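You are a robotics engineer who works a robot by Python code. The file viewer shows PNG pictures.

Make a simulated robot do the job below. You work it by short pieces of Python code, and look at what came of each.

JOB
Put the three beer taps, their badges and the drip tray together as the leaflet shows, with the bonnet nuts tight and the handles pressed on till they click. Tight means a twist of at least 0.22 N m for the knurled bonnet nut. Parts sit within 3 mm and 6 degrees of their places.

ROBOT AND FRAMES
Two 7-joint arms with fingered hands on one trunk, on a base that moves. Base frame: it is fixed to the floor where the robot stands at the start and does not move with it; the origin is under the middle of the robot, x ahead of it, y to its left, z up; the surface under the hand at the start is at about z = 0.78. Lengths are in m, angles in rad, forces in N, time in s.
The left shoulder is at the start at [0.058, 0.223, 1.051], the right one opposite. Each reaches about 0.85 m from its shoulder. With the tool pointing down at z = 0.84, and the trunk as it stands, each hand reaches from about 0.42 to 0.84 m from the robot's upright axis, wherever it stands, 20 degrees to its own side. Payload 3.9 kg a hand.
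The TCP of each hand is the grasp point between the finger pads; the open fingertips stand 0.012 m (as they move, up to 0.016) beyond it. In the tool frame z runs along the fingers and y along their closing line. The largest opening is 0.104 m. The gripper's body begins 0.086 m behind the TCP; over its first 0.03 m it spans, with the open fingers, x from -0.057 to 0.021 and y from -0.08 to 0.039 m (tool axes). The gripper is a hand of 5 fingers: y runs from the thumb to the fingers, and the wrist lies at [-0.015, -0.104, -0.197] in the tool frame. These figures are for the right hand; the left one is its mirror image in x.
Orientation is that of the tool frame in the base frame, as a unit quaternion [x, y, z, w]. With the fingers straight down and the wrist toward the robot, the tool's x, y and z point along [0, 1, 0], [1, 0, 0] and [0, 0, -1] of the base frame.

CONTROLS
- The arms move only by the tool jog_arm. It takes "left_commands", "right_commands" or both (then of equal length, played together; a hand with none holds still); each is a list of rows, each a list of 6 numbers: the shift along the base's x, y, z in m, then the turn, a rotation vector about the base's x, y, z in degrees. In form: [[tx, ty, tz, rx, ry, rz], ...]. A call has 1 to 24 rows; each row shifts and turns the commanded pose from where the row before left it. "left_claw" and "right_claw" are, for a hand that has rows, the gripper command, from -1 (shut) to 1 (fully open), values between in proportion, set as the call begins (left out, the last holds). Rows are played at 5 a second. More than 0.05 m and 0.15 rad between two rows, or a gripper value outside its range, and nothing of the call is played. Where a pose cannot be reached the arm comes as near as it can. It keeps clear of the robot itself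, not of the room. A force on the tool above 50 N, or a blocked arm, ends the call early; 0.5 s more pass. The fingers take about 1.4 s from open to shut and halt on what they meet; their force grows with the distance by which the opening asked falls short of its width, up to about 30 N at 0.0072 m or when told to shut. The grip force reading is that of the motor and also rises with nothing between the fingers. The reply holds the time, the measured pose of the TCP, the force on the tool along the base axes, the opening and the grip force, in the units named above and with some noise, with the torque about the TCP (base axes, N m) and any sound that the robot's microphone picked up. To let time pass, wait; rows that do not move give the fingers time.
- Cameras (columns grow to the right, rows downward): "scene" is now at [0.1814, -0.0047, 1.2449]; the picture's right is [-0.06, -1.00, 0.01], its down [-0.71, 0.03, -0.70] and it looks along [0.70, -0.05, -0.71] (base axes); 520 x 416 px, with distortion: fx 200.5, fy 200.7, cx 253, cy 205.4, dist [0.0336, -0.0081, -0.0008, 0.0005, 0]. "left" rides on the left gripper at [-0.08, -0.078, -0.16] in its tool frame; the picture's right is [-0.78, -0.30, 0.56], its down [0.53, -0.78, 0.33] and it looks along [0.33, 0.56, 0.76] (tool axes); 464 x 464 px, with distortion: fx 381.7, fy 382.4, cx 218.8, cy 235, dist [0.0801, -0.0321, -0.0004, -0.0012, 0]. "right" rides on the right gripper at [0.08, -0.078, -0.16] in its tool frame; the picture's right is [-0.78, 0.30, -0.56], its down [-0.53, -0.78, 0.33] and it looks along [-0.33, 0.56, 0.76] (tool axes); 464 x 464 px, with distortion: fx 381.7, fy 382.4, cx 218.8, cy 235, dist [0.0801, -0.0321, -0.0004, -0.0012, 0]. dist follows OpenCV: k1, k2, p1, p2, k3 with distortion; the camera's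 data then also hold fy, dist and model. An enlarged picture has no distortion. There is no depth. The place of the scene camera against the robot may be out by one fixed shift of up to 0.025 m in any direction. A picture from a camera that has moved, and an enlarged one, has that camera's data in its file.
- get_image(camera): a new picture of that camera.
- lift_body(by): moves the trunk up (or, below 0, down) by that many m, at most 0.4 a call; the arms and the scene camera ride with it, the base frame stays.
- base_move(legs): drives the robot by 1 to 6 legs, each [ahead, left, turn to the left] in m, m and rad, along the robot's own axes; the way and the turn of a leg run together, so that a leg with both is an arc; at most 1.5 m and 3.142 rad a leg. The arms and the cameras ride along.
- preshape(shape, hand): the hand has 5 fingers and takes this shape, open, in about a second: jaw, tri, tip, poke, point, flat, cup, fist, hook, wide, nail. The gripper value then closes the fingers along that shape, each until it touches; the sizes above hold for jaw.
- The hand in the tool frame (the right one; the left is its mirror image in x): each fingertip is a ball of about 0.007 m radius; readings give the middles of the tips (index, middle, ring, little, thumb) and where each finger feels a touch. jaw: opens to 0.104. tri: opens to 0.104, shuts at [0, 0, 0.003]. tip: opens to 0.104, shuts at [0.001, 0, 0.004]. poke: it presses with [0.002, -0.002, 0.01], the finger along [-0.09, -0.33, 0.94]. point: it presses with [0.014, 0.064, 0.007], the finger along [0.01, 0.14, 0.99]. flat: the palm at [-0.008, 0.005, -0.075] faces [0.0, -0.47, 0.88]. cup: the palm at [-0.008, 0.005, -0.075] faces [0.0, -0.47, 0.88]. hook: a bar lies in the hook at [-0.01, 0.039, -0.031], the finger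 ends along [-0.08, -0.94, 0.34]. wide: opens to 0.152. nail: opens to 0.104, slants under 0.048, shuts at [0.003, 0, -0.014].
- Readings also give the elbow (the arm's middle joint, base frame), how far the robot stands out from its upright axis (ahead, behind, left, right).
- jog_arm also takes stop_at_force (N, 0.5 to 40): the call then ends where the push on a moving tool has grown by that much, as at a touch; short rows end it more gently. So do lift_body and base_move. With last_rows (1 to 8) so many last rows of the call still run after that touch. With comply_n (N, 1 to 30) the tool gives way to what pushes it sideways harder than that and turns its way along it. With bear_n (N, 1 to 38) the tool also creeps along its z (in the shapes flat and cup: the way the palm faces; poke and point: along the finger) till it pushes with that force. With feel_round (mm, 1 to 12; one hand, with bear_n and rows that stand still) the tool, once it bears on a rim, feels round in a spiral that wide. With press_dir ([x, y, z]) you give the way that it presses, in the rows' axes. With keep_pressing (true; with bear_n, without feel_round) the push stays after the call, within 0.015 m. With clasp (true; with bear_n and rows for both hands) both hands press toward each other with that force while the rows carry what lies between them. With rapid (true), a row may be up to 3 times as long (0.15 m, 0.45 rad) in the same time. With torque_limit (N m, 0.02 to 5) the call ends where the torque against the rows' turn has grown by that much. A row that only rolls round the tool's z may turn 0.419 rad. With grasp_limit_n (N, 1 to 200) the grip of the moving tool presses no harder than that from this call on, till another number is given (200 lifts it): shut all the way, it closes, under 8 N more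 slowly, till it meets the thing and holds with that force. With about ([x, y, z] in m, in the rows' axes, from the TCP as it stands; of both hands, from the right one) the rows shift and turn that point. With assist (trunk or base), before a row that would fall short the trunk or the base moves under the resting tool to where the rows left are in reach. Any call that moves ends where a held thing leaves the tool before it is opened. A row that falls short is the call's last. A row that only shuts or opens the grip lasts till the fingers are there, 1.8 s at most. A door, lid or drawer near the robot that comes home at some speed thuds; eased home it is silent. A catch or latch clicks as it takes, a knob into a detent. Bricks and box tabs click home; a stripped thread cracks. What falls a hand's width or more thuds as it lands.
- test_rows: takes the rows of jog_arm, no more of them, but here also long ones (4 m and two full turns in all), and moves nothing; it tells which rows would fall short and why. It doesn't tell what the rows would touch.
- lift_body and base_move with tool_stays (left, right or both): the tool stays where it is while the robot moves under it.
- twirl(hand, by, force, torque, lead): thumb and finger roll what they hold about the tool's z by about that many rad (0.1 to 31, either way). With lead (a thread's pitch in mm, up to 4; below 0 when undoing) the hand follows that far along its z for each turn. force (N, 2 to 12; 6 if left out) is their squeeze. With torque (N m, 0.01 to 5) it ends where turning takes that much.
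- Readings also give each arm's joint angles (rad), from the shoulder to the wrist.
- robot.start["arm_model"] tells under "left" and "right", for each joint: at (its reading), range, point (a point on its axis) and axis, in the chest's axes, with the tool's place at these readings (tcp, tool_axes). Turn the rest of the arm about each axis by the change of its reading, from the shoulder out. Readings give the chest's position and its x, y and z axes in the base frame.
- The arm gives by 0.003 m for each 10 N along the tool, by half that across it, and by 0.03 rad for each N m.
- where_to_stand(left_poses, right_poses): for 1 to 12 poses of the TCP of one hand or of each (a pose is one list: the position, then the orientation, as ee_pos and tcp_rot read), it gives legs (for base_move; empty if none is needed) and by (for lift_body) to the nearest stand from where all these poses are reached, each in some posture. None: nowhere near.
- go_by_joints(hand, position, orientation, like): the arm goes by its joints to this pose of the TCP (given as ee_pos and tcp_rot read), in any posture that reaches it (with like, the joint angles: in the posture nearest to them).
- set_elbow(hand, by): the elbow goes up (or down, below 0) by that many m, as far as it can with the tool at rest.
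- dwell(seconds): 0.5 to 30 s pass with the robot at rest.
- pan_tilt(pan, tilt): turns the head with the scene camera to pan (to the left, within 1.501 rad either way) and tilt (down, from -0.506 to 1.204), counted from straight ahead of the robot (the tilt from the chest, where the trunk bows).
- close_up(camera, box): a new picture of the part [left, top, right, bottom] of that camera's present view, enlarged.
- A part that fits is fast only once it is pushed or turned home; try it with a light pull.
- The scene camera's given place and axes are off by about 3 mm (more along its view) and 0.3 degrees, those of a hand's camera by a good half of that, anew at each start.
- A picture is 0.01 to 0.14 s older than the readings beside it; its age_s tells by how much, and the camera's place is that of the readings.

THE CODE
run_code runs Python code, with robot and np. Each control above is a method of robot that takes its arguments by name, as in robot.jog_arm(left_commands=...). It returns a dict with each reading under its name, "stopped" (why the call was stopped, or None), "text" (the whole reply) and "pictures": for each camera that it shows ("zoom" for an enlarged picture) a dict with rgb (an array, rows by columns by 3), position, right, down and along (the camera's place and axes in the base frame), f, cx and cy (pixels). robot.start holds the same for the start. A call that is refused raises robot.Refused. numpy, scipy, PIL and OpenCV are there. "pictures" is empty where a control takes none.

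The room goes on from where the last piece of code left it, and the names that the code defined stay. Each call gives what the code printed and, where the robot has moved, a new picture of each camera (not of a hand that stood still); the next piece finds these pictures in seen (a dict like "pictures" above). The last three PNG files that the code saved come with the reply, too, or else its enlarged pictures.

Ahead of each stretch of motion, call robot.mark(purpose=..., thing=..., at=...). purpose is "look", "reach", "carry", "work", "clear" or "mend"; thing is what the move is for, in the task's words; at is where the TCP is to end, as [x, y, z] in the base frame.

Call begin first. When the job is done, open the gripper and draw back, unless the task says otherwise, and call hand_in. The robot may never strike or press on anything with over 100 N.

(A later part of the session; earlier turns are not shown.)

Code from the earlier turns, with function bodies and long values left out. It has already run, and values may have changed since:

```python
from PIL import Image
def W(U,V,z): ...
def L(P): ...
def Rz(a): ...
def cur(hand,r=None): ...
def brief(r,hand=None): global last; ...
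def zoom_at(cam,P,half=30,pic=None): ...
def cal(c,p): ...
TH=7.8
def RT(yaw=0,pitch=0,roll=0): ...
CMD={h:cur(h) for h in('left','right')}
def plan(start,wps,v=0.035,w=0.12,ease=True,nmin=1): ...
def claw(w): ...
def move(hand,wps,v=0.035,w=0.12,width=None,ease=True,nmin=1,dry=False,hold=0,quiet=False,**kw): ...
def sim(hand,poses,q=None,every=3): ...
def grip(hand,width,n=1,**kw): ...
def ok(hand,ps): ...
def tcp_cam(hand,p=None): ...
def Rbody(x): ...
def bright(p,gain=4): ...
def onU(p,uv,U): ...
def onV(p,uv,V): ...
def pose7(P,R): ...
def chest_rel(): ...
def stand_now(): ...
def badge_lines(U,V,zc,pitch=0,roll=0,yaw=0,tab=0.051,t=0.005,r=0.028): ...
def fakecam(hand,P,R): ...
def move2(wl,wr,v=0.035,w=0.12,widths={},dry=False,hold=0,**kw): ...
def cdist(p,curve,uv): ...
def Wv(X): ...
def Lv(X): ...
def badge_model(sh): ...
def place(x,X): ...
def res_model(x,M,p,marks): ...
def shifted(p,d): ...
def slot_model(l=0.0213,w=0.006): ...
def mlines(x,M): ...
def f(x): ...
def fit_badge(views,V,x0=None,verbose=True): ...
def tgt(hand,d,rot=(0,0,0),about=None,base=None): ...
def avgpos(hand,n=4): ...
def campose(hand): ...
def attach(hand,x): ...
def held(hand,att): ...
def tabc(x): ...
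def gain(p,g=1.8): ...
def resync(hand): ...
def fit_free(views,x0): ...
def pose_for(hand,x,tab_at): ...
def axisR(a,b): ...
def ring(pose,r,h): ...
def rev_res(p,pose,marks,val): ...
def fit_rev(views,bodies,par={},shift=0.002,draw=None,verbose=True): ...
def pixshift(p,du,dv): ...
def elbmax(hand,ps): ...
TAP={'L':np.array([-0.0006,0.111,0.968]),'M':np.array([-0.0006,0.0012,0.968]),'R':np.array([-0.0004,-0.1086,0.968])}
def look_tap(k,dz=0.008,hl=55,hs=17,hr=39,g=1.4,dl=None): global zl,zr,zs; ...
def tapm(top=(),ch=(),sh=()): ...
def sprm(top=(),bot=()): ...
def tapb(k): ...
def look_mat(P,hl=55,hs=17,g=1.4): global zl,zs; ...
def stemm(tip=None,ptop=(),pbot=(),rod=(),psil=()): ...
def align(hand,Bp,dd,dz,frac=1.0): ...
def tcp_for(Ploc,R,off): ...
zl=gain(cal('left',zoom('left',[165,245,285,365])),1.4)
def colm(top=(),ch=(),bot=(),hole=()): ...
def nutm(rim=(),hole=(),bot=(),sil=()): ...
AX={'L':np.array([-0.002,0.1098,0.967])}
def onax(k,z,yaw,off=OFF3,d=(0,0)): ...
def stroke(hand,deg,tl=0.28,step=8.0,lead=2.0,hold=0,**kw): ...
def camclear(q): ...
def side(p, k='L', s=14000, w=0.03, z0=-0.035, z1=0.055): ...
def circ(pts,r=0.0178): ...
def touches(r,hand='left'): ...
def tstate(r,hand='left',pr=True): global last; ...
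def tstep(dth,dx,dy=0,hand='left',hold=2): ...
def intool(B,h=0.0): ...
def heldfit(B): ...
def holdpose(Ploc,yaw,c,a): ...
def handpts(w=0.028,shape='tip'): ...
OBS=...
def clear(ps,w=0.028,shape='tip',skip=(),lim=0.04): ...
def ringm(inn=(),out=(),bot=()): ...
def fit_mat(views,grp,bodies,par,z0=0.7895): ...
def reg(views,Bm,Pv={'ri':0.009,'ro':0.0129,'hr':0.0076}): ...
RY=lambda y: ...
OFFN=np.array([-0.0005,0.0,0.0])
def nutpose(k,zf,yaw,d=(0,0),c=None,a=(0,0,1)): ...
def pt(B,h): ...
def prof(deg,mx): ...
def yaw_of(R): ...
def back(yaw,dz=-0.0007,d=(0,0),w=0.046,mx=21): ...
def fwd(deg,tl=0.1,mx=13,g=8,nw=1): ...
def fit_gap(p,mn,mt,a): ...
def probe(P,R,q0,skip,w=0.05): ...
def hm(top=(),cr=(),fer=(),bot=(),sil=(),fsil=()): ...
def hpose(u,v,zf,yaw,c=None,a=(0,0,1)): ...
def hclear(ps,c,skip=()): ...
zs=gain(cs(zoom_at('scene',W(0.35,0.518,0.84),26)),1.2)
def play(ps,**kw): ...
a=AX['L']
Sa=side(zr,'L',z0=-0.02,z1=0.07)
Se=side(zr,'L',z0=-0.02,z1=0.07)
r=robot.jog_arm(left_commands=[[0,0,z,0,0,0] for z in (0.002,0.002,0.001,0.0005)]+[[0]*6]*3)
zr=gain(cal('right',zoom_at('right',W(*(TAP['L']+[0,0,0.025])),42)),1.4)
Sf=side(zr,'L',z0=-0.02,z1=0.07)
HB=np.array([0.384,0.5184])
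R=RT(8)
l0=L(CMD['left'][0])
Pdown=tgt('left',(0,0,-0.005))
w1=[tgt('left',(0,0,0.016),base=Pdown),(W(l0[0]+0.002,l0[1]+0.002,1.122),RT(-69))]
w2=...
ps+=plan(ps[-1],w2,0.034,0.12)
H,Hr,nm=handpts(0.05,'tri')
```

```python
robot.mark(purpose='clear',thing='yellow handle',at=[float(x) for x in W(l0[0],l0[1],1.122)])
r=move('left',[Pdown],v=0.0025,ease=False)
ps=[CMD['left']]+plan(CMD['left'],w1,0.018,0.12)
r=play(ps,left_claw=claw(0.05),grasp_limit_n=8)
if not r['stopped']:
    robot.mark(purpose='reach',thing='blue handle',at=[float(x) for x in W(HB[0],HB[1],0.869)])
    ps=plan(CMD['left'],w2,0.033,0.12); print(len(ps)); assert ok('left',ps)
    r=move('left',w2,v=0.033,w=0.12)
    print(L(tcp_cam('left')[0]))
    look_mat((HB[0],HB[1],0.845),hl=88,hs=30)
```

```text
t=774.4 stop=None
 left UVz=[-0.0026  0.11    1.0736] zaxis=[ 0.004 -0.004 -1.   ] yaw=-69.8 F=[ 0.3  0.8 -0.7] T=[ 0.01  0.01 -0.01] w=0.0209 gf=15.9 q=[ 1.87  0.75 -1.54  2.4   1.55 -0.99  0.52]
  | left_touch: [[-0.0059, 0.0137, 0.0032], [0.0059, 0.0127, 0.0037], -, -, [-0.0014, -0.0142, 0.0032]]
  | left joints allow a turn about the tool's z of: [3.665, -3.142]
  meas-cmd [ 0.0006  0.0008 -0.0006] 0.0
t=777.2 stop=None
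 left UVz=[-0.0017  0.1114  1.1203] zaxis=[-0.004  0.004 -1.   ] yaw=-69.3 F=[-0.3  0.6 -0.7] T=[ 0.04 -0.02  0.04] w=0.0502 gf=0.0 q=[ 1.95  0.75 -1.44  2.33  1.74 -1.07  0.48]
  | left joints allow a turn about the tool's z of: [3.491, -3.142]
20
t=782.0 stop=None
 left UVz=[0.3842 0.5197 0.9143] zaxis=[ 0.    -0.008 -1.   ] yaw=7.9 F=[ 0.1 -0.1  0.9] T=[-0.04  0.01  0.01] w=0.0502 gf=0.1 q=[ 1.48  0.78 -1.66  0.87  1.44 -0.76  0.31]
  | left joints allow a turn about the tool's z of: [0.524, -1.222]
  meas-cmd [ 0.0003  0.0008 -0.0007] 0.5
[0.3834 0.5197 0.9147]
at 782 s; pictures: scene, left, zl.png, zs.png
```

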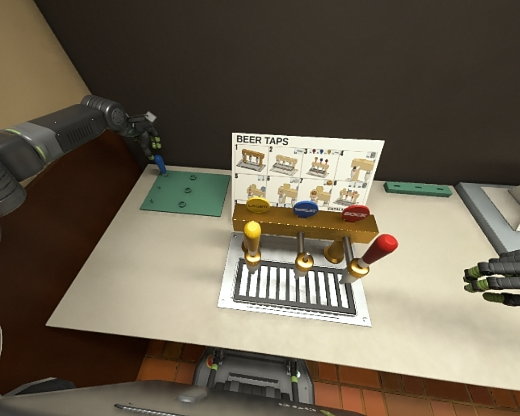

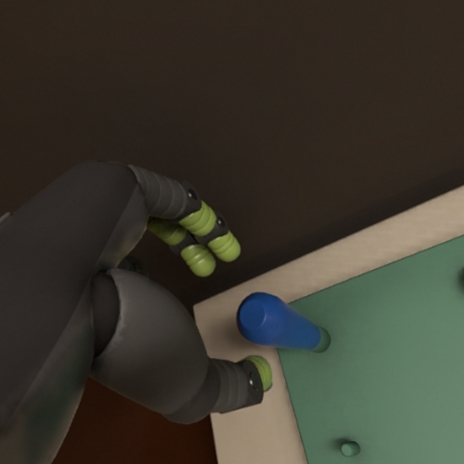

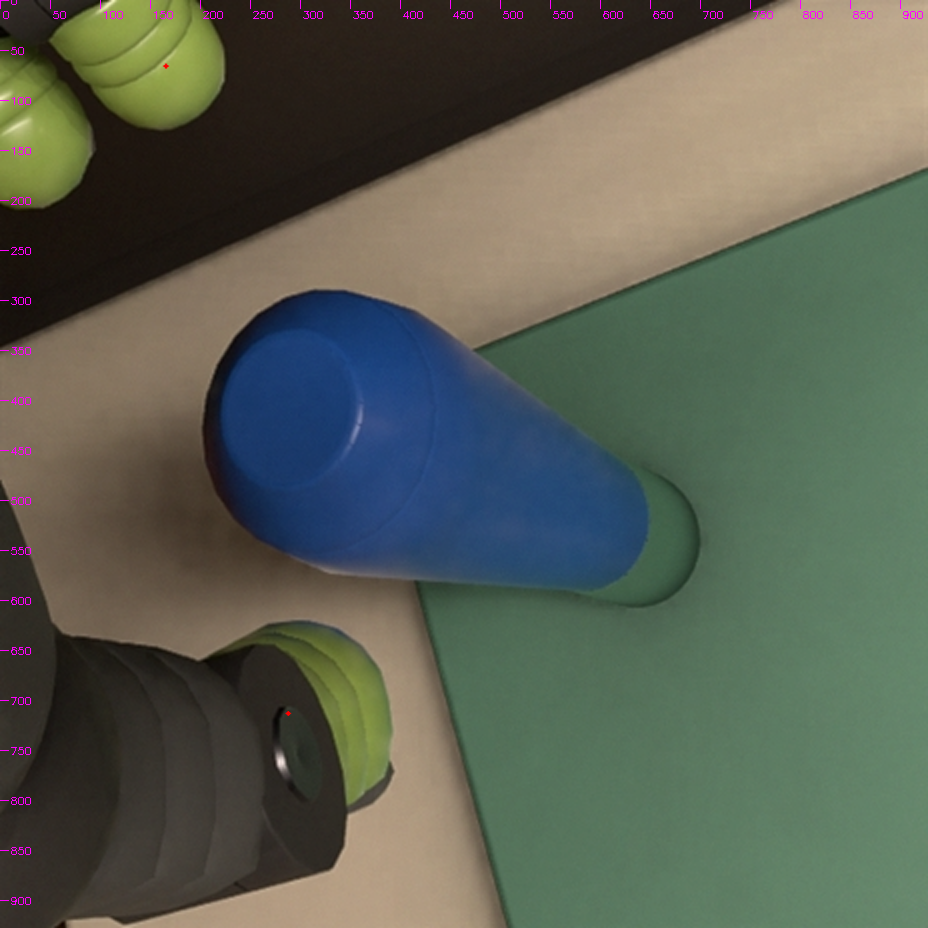

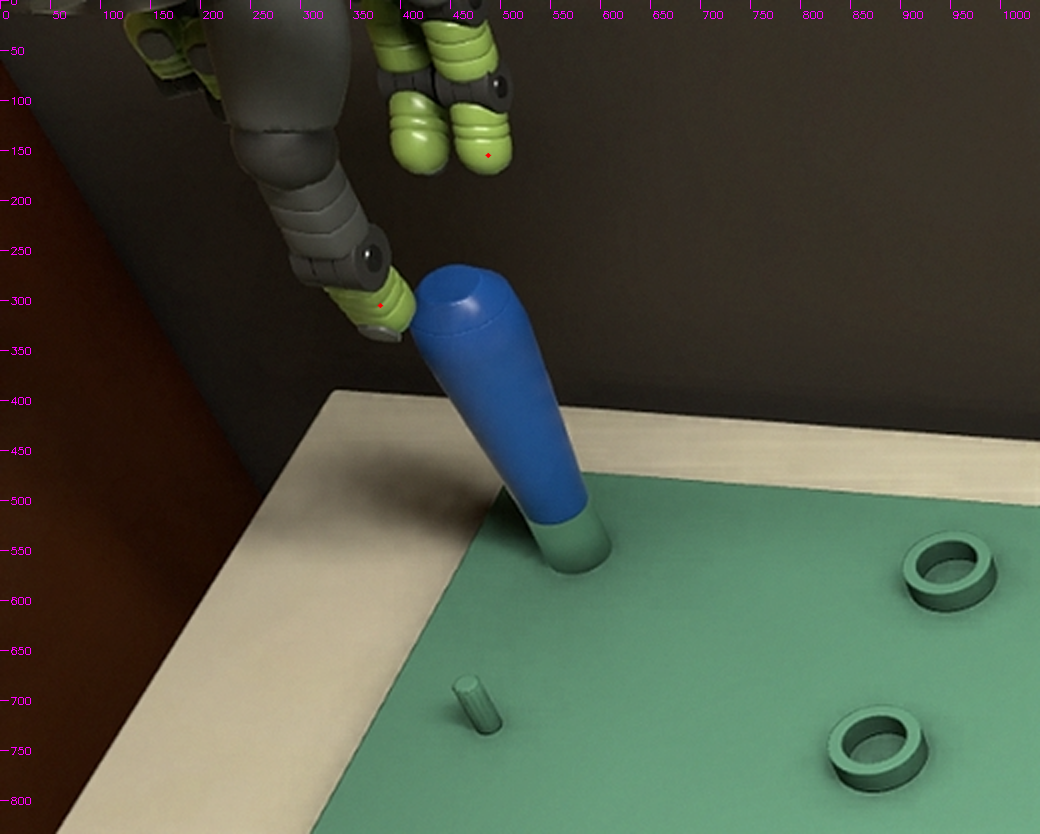

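```python
ml=hm(top=[(298,328),(255,343),(228,378),(221,415),(234,460),(280,489),(322,476),(352,442),(362,404),(352,363),(328,336)],
      cr=[(417,350),(430,380),(434,420),(426,465),(402,505),(368,537),(328,554),(325,290),(260,312),(215,370),(203,430)],
      fer=[(635,472),(646,495),(648,522),(639,552),(619,578),(590,590)],
      bot=[(670,478),(692,503),(700,538),(691,574),(667,600),(636,607),(608,602)])
B1,_,_=fit_rev([(zl,{'h':ml})],{'h':([HB[0],HB[1],0.7913,0,0],[0.01,0.01,0.002,1e-4,1e-4])})
c_,a_=intool(B1['h'],0.077); print(c_,a_,intool(B1['h']))
d=Rz(-TH)@CMD['left'][1]@np.array([c_[0]+0.0003,c_[1],0])*0.8; dz=-(c_[2]-0.0035); print(d,dz)
wps=[tgt('left',(d[0],d[1],-0.016)),tgt('left',(d[0],d[1],dz))]
if np.hypot(d[0],d[1])<0.005 and -0.052<dz<-0.038:
    r=move('left',wps,v=0.01,width=0.046,hold=1)
    print(np.round(r['left_fingertips'],4), touches(r)); print(L(tcp_cam('left')[0]))
    look_mat((HB[0],HB[1],0.85),hl=105,hs=30,g=1.7)
```

```text
h [0.3843 0.5185 0.7914] lean deg [ 0. -0.]
{} shifts [] rms 1.58
[-0.001   0.0009  0.0463] [0.4 0.2] (array([-0.0004,  0.0012,  0.1233]), array([0.4, 0.2]))
[ 0.0008 -0.0005  0.    ] -0.0428
t=783.5 stop=None
 left UVz=[0.3834 0.5176 0.8727] zaxis=[-0.003 -0.008 -1.   ] yaw=7.9 F=[-0.2  0.4  0.8] T=[-0.05 -0.   -0.01] w=0.0458 gf=0.1 q=[ 1.4   0.75 -1.65  0.8   1.44 -0.69  0.29]
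  | left joints allow a turn about the tool's z of: [0.349, -1.047]
  meas-cmd [-0.0013 -0.0009  0.0005] 0.52
[[-0.0092  0.0297  0.0043]
 [ 0.0093  0.0297  0.0045]
 [ 0.0238 -0.0069 -0.0551]
 [ 0.0376 -0.0084 -0.0619]
 [-0.0001 -0.0308  0.0032]] []
[0.3849 0.5192 0.874 ]
at 784 s; pictures: scene, left, zl.png, zs.png
```

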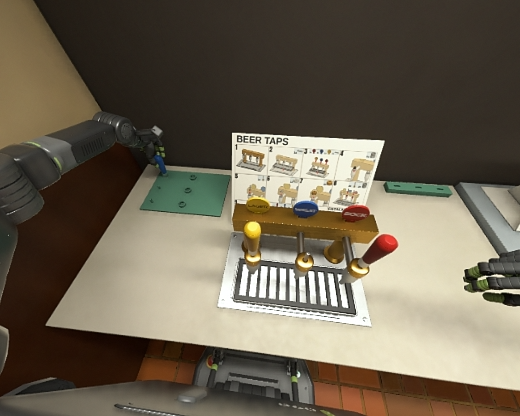

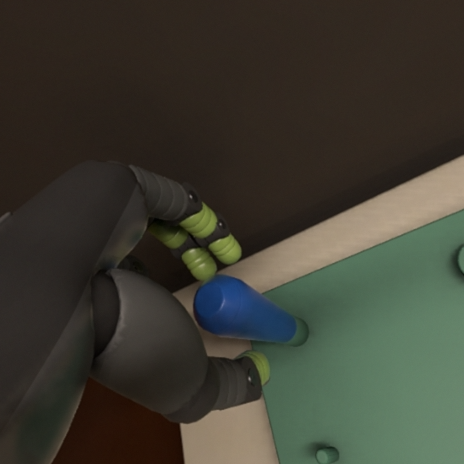

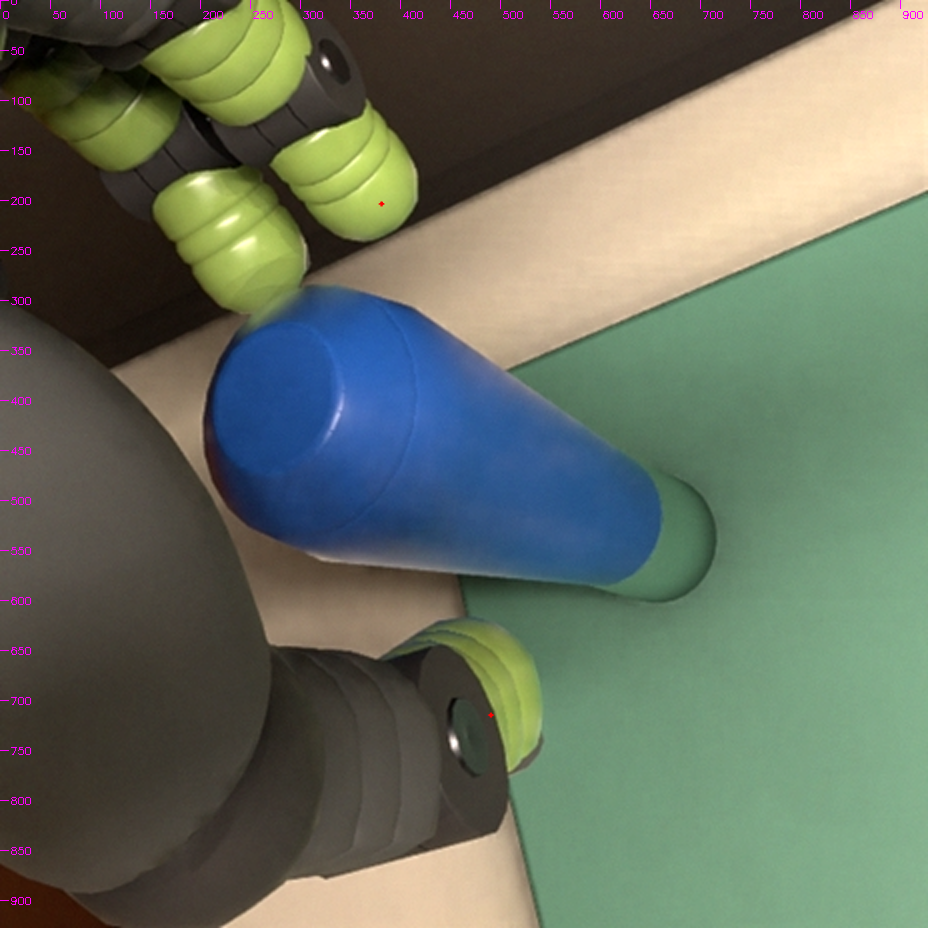

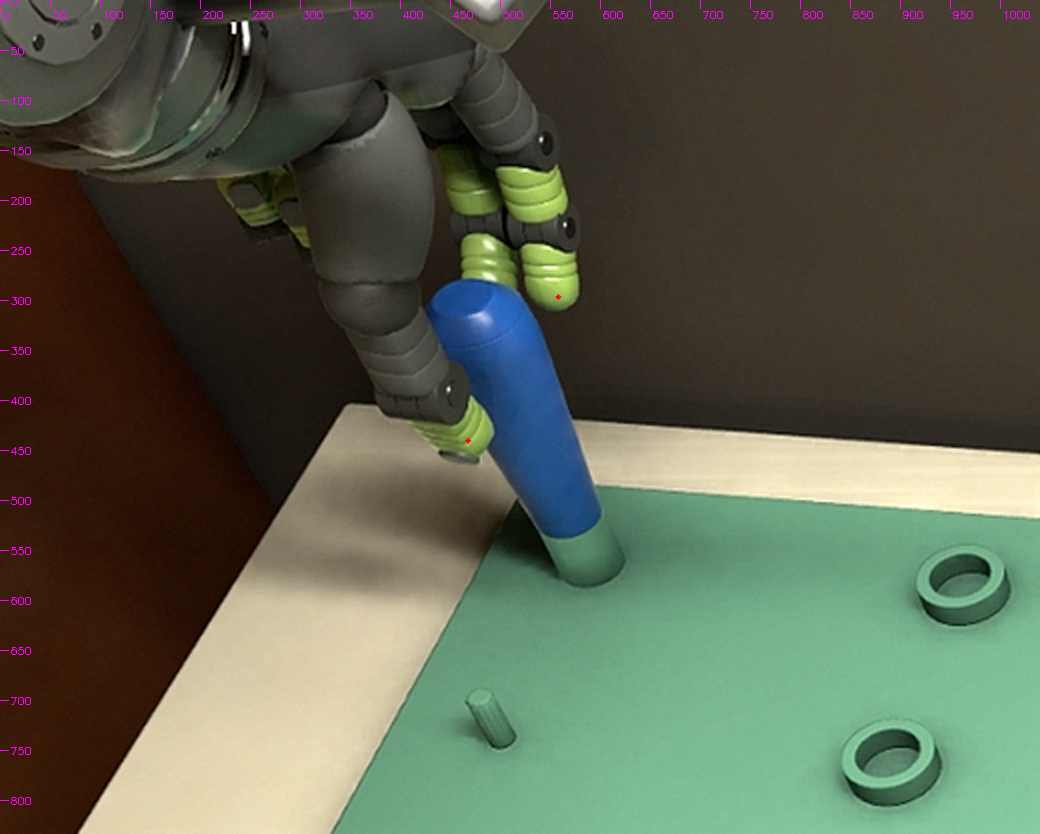

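```python
ml=hm(top=[(286,321),(247,334),(221,366),(214,405),(228,450),(265,475),(305,463),(332,430),(341,390),(333,351),(313,327)],
      cr=[(393,320),(409,350),(416,390),(411,435),(389,485),(359,518),(322,538)],
      fer=[(649,472),(660,494),(661,520),(652,550),(632,575),(605,586)],
      bot=[(688,479),(710,502),(717,537),(708,572),(684,596),(654,603),(626,598)])
B1,_,_=fit_rev([(zl,{'h':ml})],{'h':([HB[0],HB[1],0.7913,0,0],[0.01,0.01,0.005,1e-4,1e-4])})
c_,a_=intool(B1['h'],0.077); print(c_,a_,intool(B1['h']))
if np.hypot(c_[0]+0.0003,c_[1])<0.002:
    r=grip('left',0.0,n=1,grasp_limit_n=8)
    print(np.round(r['left_fingertips'],4), touches(r))
OBS.pop('blue',None)
cH=np.array([0.0003,0.0003,intool(B1['h'])[0][2]-0.001]); a=AX['M']
up=[tgt('left',(0,0,z)) for z in (0.007,0.019,0.035)]
wps=[tgt('left',(-0.006,-0.007,0.055),(0,0,-1)),
     hpose(0.315,0.44,0.905,-10),
     hpose(0.205,0.315,0.99,-36),
     hpose(0.105,0.205,1.058,-55),
     hpose(0.058,0.11,1.066,-62),
     hpose(0.018,0.025,1.052,-65),
     hpose(a[0]+0.0015,a[1]-0.0005,1.022,-65)]
psB=up+plan(up[-1],wps,0.038,0.12); print(len(psB), ok('left',psB), elbmax('left',psB), clear(psB,0.03,'tri'), hclear(psB,cH))
q=sim('left',psB+[hpose(a[0],a[1],0.99,-65)],every=3)
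print(clear([hpose(a[0],a[1],0.99,-65)],0.05,'tri',lim=0.06))
```

```text
h [0.3855 0.5185 0.7914] lean deg [ 0. -0.]
{} shifts [] rms 1.89
[-0.0008  0.0005  0.0056] [0.3 0.3] (array([-0.0004,  0.0009,  0.0826]), array([0.3, 0.3]))
t=785.1 stop=None
 left UVz=[0.3833 0.5177 0.8729] zaxis=[-0.001 -0.004 -1.   ] yaw=7.7 F=[-1.2 -0.8  0.7] T=[-0.02  0.   -0.02] w=0.0221 gf=5.8 q=[ 1.4   0.75 -1.65  0.8   1.44 -0.69  0.29]
  | left_mean force: [0.21, -0.05, 0.18]
  | left_touch: [[-0.0063, 0.0128, 0.0043], [0.006, 0.0144, 0.0027], -, -, [0.0003, -0.0137, 0.0024]]
  | right_mean force: [-0.17, -0.08, -0.05]
  | left joints allow a turn about the tool's z of: [0.349, -1.047]
[[-0.0084  0.0165  0.0052]
 [ 0.0089  0.0188  0.0039]
 [ 0.0251 -0.0064 -0.057 ]
 [ 0.0357 -0.0081 -0.0632]
 [-0.0004 -0.02    0.0028]] [[-0.0063, 0.0128, 0.0043], [0.006, 0.0144, 0.0027], [0.0003, -0.0137, 0.0024]]
elbow V max 0.587 (worst posture 0.587)
24 True 0.5865911502274745 {} {'bY': (0.025, 18), 'rodM': (0.007, 23), 'hL': (0.028, 19)}
0 0.0001 [ 1.41  0.75 -1.65  0.8   1.44 -0.7   0.29] tcp [0.385 0.518 0.879] elb [-0.015  0.514  1.148] wr [0.279 0.519 1.076]
3 0.0001 [ 1.49  0.8  -1.65  0.91  1.41 -0.78  0.33] tcp [0.38  0.513 0.923] elb [-0.024  0.527  1.171] wr [0.275 0.515 1.121]
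6 0.0001 [ 1.6   0.99 -1.64  1.36  1.41 -0.88  0.3 ] tcp [0.322 0.448 0.981] elb [-0.068  0.568  1.197] wr [0.221 0.478 1.178]
9 0.0 [ 1.69  1.08 -1.6   1.69  1.49 -0.99  0.23] tcp [0.256 0.373 1.034] elb [-0.093  0.585  1.214] wr [0.167 0.429 1.231]
12 0.0 [ 1.79  1.08 -1.54  1.91  1.62 -1.09  0.18] tcp [0.188 0.297 1.084] elb [-0.096  0.585  1.231] wr [0.116 0.375 1.282]
15 0.0 [ 1.89  1.   -1.45  2.07  1.76 -1.17  0.22] tcp [0.117 0.223 1.135] elb [-0.079  0.57   1.256] wr [0.065 0.315 1.332]
18 0.0 [ 1.94  0.76 -1.43  2.15  1.75 -1.14  0.42] tcp [0.065 0.125 1.148] elb [-0.029  0.516  1.286] wr [0.027 0.224 1.345]
21 0.0 [ 1.98  0.44 -1.47  2.15  1.61 -1.08  0.7 ] tcp [0.017 0.024 1.133] elb [0.018 0.426 1.314] wr [-0.014  0.125  1.331]
24 0.0001 [ 1.91  0.34 -1.58  2.22  1.37 -1.01  0.9 ] tcp [-0.003  0.001  1.072] elb [0.036 0.396 1.295] wr [-0.033  0.102  1.269]
{'rodM': (0.052, 'middle', 0), 'hR': (0.046, 'index', 0), 'hL': (0.036, 'thumb', 0)}
at 785 s; pictures: scene, left
```

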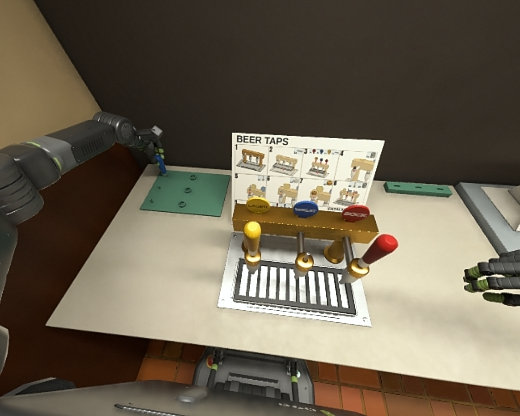

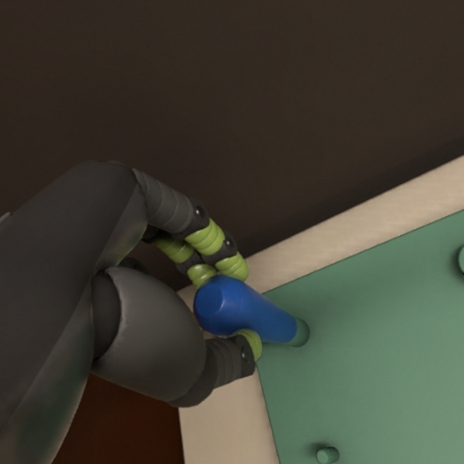

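```python
robot.mark(purpose='carry',thing='blue handle to the middle tap',at=[float(x) for x in W(a[0],a[1],1.075)])
r=play(psB,grasp_limit_n=16)
print(np.round(r['left_fingertips'],4), touches(r))
print(L(tcp_cam('left')[0]), L(CMD['left'][0]))
look_tap('M',dz=0.055,hl=75,hs=22,hr=48,dl=0.06)
```

```text
t=790.6 stop=None
 left UVz=[-0.0016 -0.0008  1.1046] zaxis=[-0.003  0.004 -1.   ] yaw=-64.9 F=[ 0.6 -0.2 -0.1] T=[0.03 0.04 0.03] w=0.0199 gf=15.8 q=[ 1.99  0.34 -1.54  2.18  1.5  -1.02  0.84]
  | left_touch: [[-0.0061, 0.013, 0.0047], [0.0078, 0.0128, 0.003], -, -, [0.001, -0.0147, 0.0024]]
  | left joints allow a turn about the tool's z of: [3.491, -2.443]
[[-0.0087  0.0164  0.004 ]
 [ 0.0106  0.0173  0.0032]
 [ 0.025  -0.0048 -0.0648]
 [ 0.0374 -0.006  -0.0698]
 [ 0.     -0.019   0.003 ]] [[-0.0061, 0.013, 0.0047], [0.0078, 0.0128, 0.003], [0.001, -0.0147, 0.0024]]
[-0.0011 -0.0009  1.1057] [-0.0011  0.0002  1.1038]
at 791 s; pictures: scene, left, zl.png, zs.png, zr.png
```

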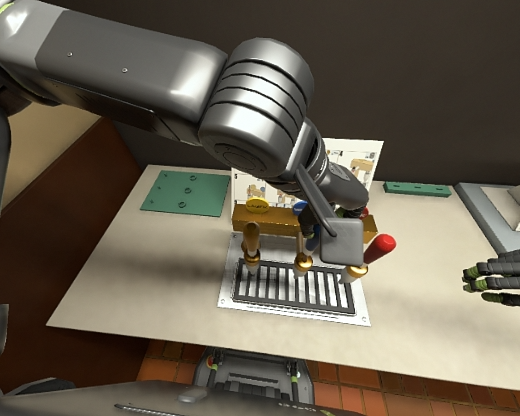

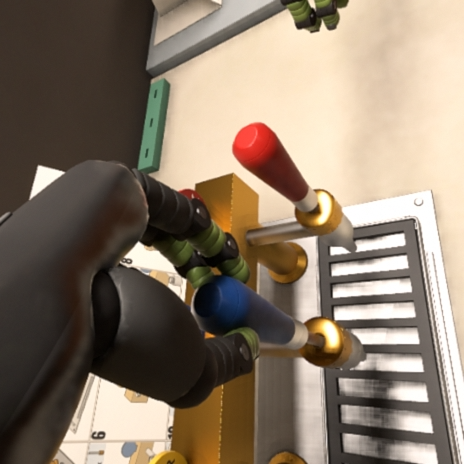

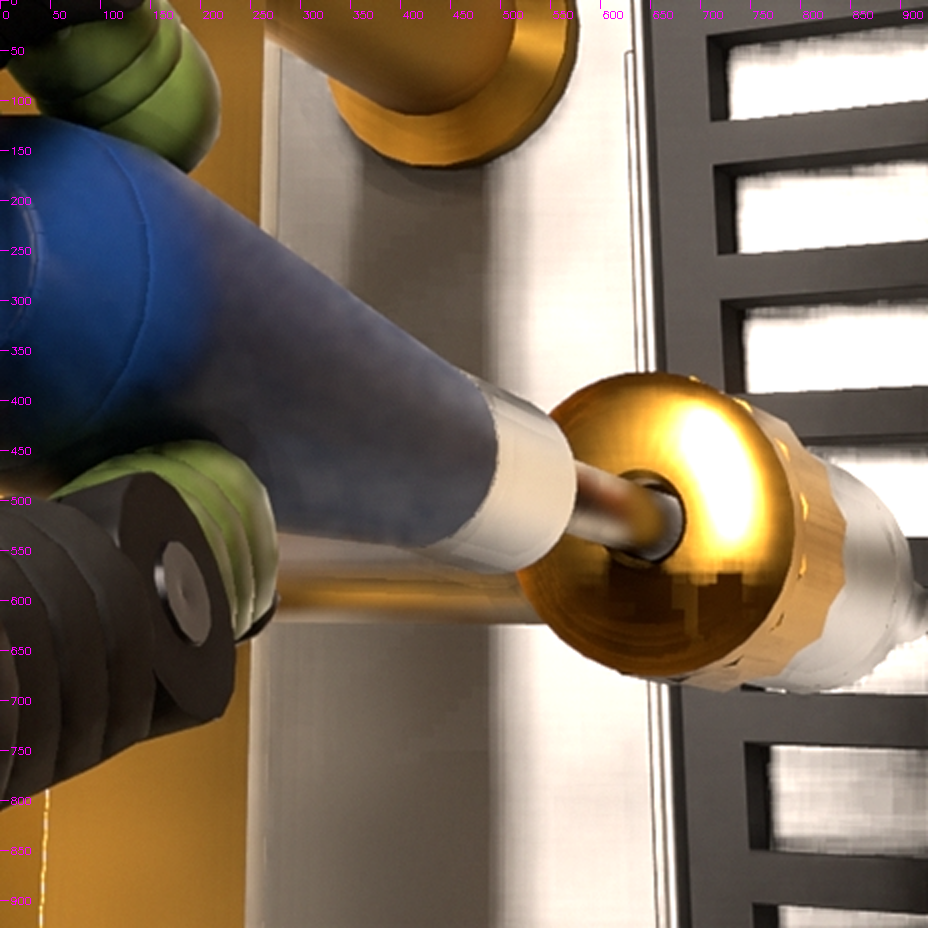

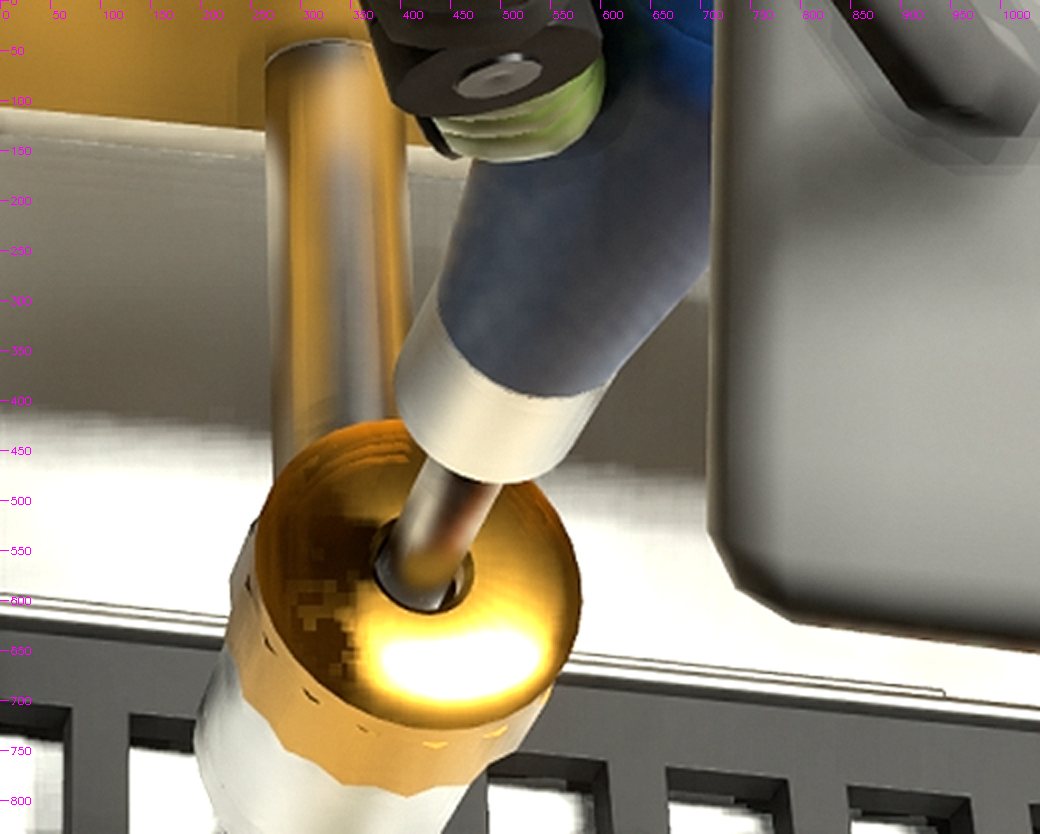

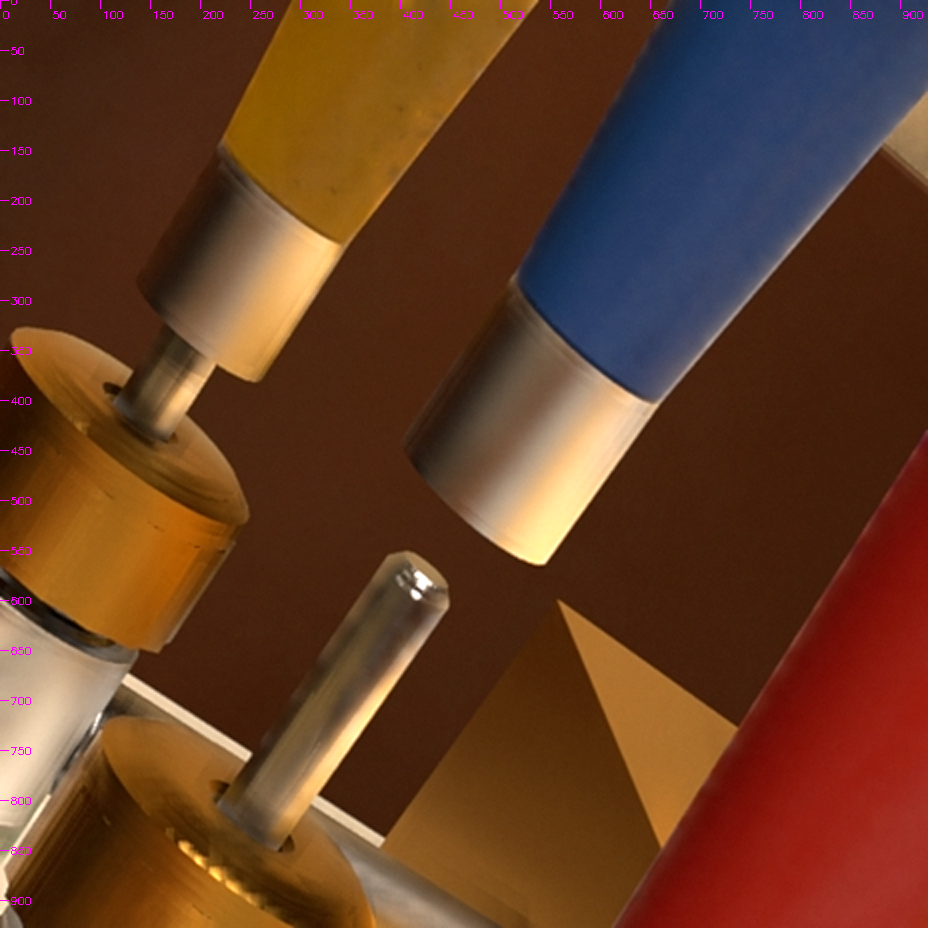

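```python
ml={'h':hm(top=[(22,195),(36,235),(35,280),(20,320)],cr=[(105,148),(135,195),(149,255),(143,320),(120,380),(90,425)],
          fer=[(475,382),(492,415),(497,450),(487,495),(465,527),(438,545)],
          bot=[(545,413),(568,445),(576,485),(568,525),(547,557),(515,572)],
          sil=[(230,200),(330,277),(430,351),(300,533),(390,545)]),
    'n':nutm(rim=[(645,372),(595,383),(560,408),(710,385),(765,430),(793,500),(785,580),(745,645),(665,679),(590,660),(540,615)],hole=[(638,470),(670,483),(686,517),(675,552),(642,568),(612,555)]),
    's':stemm(rod=[(585,464),(625,481),(570,530),(605,546)])}
ms={'h':hm(fer=[(439,300),(450,340),(485,375),(530,394),(570,397),(603,385)],bot=[(396,385),(405,425),(435,460),(480,480),(520,483),(555,466)],sil=[(468,175),(448,255),(695,285),(635,350)]),
    'n':nutm(rim=[(390,420),(320,438),(270,490),(256,550),(275,630),(340,700),(440,730),(530,708),(572,655),(581,590),(555,515)],hole=[(372,555),(385,595),(430,615),(462,603),(475,570)],bot=[(283,748),(342,785),(408,797),(470,782)]),
    's':stemm(rod=[(425,465),(397,520),(500,492),(470,548)])}
mr={'h':hm(fer=[(517,283),(550,326),(600,368),(635,393),(656,402)],bot=[(404,447),(428,483),(470,523),(515,554),(543,565)],fsil=[(415,425),(495,305),(560,545),(640,428)],sil=[(540,235),(600,120),(660,10),(700,355),(790,252),(870,160)]),
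    'n':nutm(hole=[(213,784),(216,797),(245,828),(280,852),(295,850)],sil=[(20,865),(70,790)]),
    's':stemm(tip=(422,570),rod=[(380,565),(310,668),(240,772),(446,612),(380,702),(315,795)])}
bod={'h':([a[0],a[1],1.022,0,0],[.005,.005,.005,.1,.1]),'n':([a[0],a[1],0.9593,0,0],[.004,.004,.002,.003,.003]),'s':([a[0],a[1],0.9445,0,0],[.004,.004,.003,.02,.02])}
B,_,S=fit_rev([(zl,ml),(zs,ms),(zr,mr)],bod,shift=0.01,draw=[0,1,2])
dd=B['h'][:2]-pt(B['s'],0.07)[:2]
print('foot',np.round(B['h'][:3],4),'rod tip',np.round(pt(B['s'],0.07),4),'nut',np.round(B['n'][:3],4),dd)
```

```text
h [-0.0016  0.0009  1.0262] lean deg [-0.5 -1.1]
n [-0.0024 -0.0005  0.9615] lean deg [-0.1 -0.1]
s [-0.002   0.      0.9467] lean deg [-0.4 -0.3]
{} shifts [-0.0024 -0.0036  0.001  -0.0053 -0.0033  0.0065] rms 1.83
foot [-0.0016  0.0009  1.0262] rod tip [-0.0026 -0.0003  1.0167] nut [-0.0024 -0.0005  0.9615] [0.0009 0.0013]
at 791 s; pictures: f0.png, f1.png, f2.png
```

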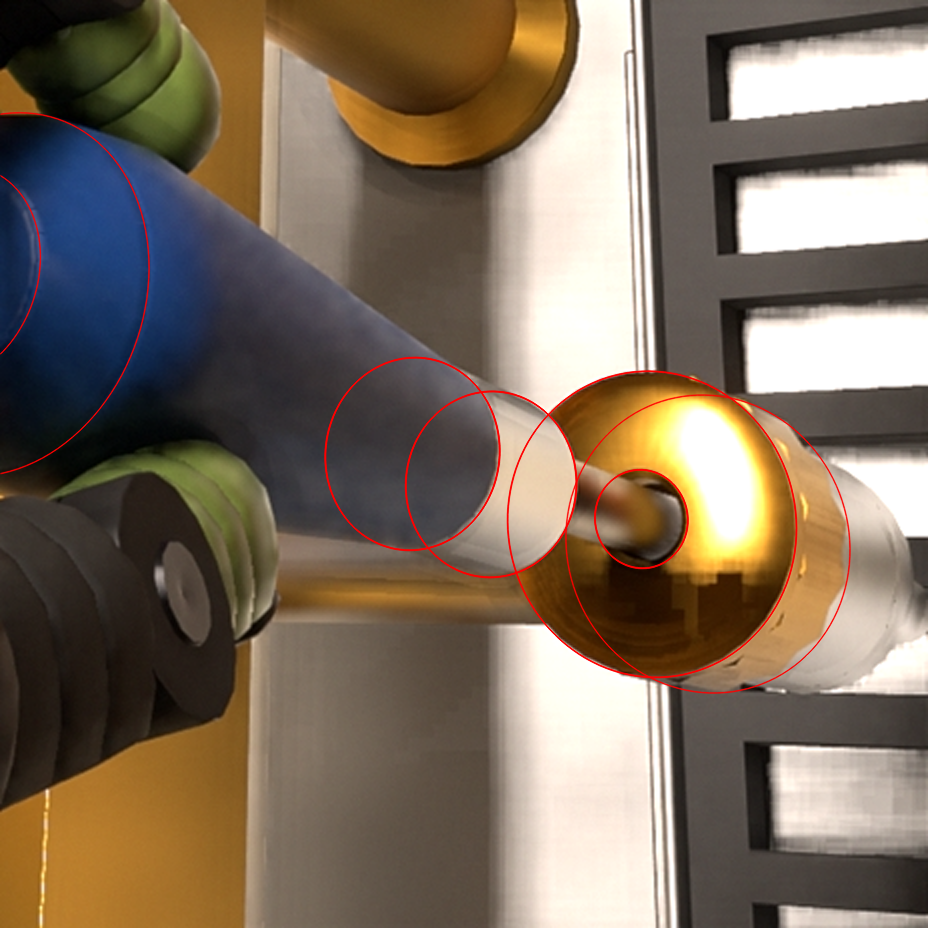

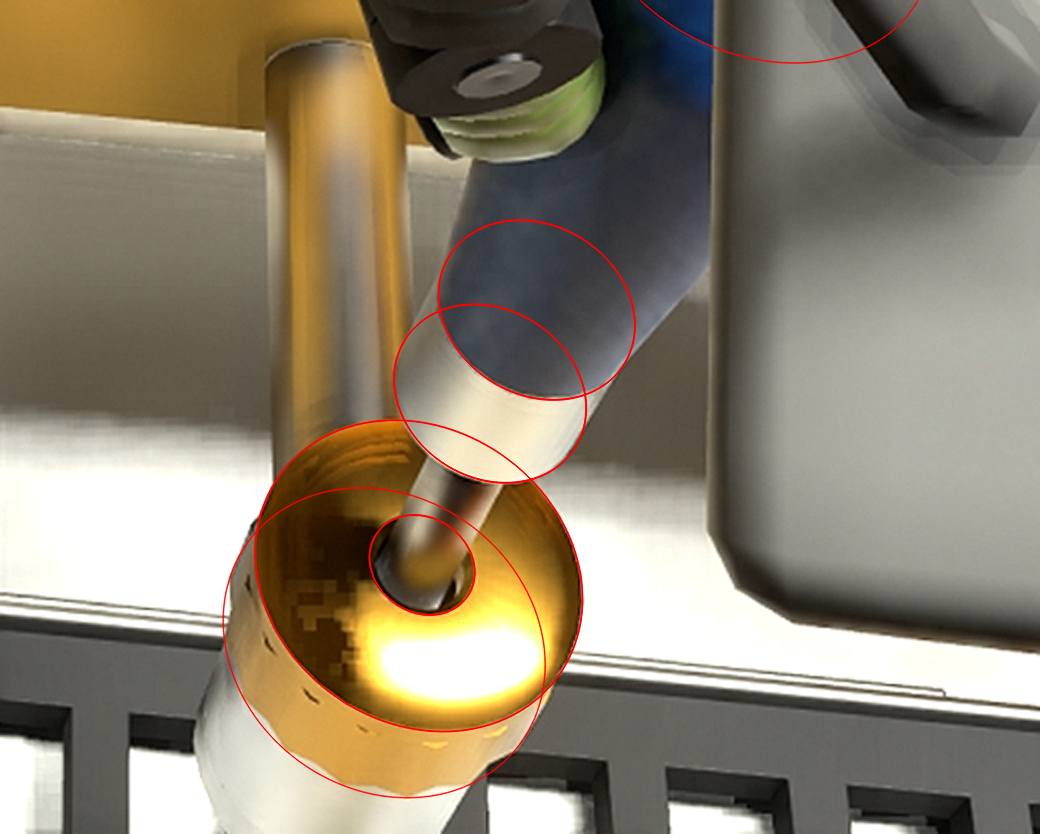

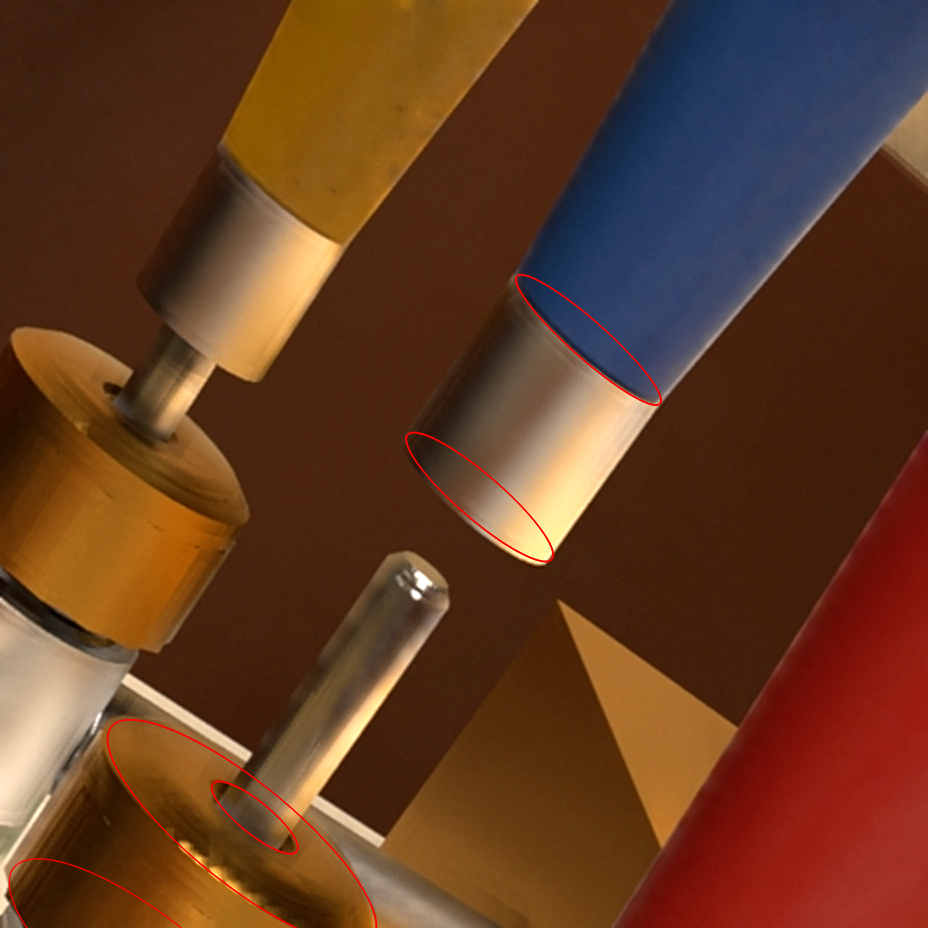

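```python
robot.mark(purpose='work',thing='press the blue handle onto the middle tap',at=[float(x) for x in W(a[0],a[1],1.075)])
wps=[align('left',B['h'],dd,-0.006),align('left',B['h'],dd*0.8,-0.039)]
r=move('left',wps,v=0.004,stop_at_force=7)
print(np.round(r['left_fingertips'],4), touches(r))
print(L(tcp_cam('left')[0]))
zr=gain(cal('right',zoom_at('right',W(*(TAP['M']+[0,0,0.025])),42)),1.4); Sg=side(zr,'M',z0=-0.02,z1=0.07)
Image.fromarray(np.hstack([Se,Sg])).save('zs.png')
```

```text
t=793.2 stop=stopped in row 11 (left hand): the force on the tool changed by as much as was asked; the commanded pose now lies on the row's line, as far along as the tool got
 left UVz=[-0.0018 -0.0003  1.0766] zaxis=[-0.011 -0.018 -1.   ] yaw=-65.0 F=[0.7 1.  1.3] T=[ 0.03 -0.01  0.  ] w=0.0202 gf=15.9 q=[ 1.92  0.35 -1.59  2.22  1.39 -0.98  0.89]
  | left_touch: [[-0.0057, 0.0118, 0.0041], [0.008, 0.0123, 0.0032], -, -, [0.0008, -0.0142, 0.0017]]
  | left joints allow a turn about the tool's z of: [3.665, -2.269]
  | heard: snap
  | stopped in row 11 (left hand): the force on the tool changed by as much as was asked; the commanded pose now lies on the row's line, as far along as the tool got
  meas-cmd [0. 0. 0.] 0.0
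[[-0.0092  0.0156  0.0045]
 [ 0.0106  0.0173  0.0032]
 [ 0.025  -0.0048 -0.0648]
 [ 0.0374 -0.006  -0.0698]
 [ 0.     -0.019   0.003 ]] [[-0.0057, 0.0118, 0.0041], [0.008, 0.0123, 0.0032], [0.0008, -0.0142, 0.0017]]
[-0.0014  0.0006  1.0774]
at 793 s; pictures: scene, left, zs.png
```

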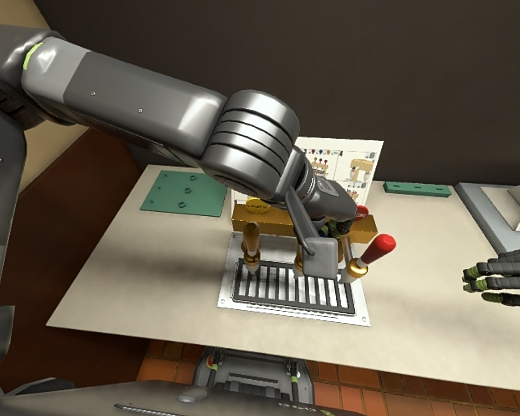

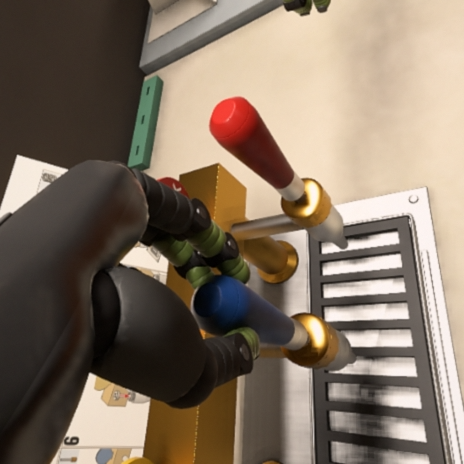

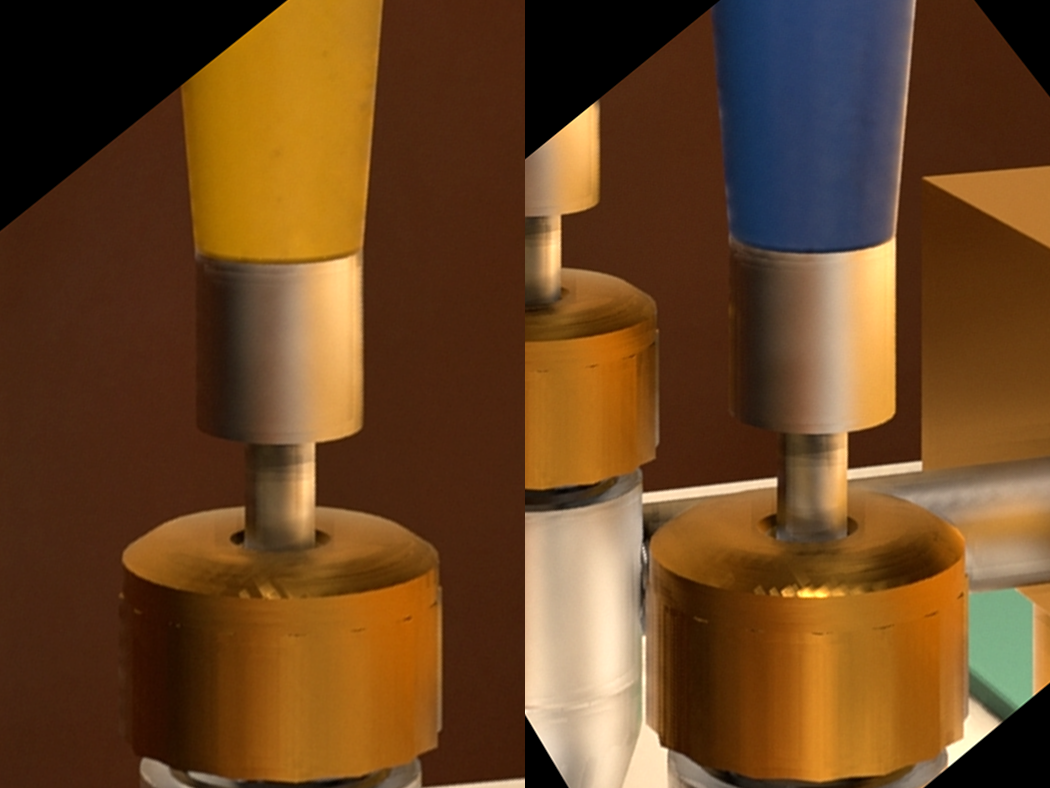

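```python
r=robot.jog_arm(left_commands=[[0,0,z,0,0,0] for z in (0.002,0.002,0.001,0.0003)]+[[0]*6]*3); brief(r,'left'); print(touches(r))
CMD['left']=cur('left',r) if r['stopped'] else tgt('left',(0,0,0.0053))
print(L(tcp_cam('left')[0]))
zr=gain(cal('right',zoom_at('right',W(*(TAP['M']+[0,0,0.025])),42)),1.4); Sh=side(zr,'M',z0=-0.02,z1=0.07)
Image.fromarray(np.hstack([Sg,Sh])).save('zs.png')
```

```text
t=794.7 stop=None
 left UVz=[-0.002  -0.0016  1.079 ] zaxis=[-0.011 -0.018 -1.   ] yaw=-65.2 F=[ 0.4 -0.5 -4.2] T=[0.02 0.04 0.  ] w=0.0207 gf=15.5 q=[ 1.92  0.35 -1.58  2.22  1.4  -0.99  0.89]
  | left_mean force: [0.12, 0.2, -3.88]
  | left_touch: [[-0.0064, 0.0125, 0.0041], [0.0081, 0.0129, 0.0039], -, -, [0.0008, -0.0129, 0.0019]]
  | right_mean force: [0.0, 0.08, -0.18]
  | left joints allow a turn about the tool's z of: [3.491, -2.443]
[[-0.0064, 0.0125, 0.0041], [0.0081, 0.0129, 0.0039], [0.0008, -0.0129, 0.0019]]
[-0.002  -0.0003  1.0808]
at 795 s; pictures: scene, left, zs.png
```

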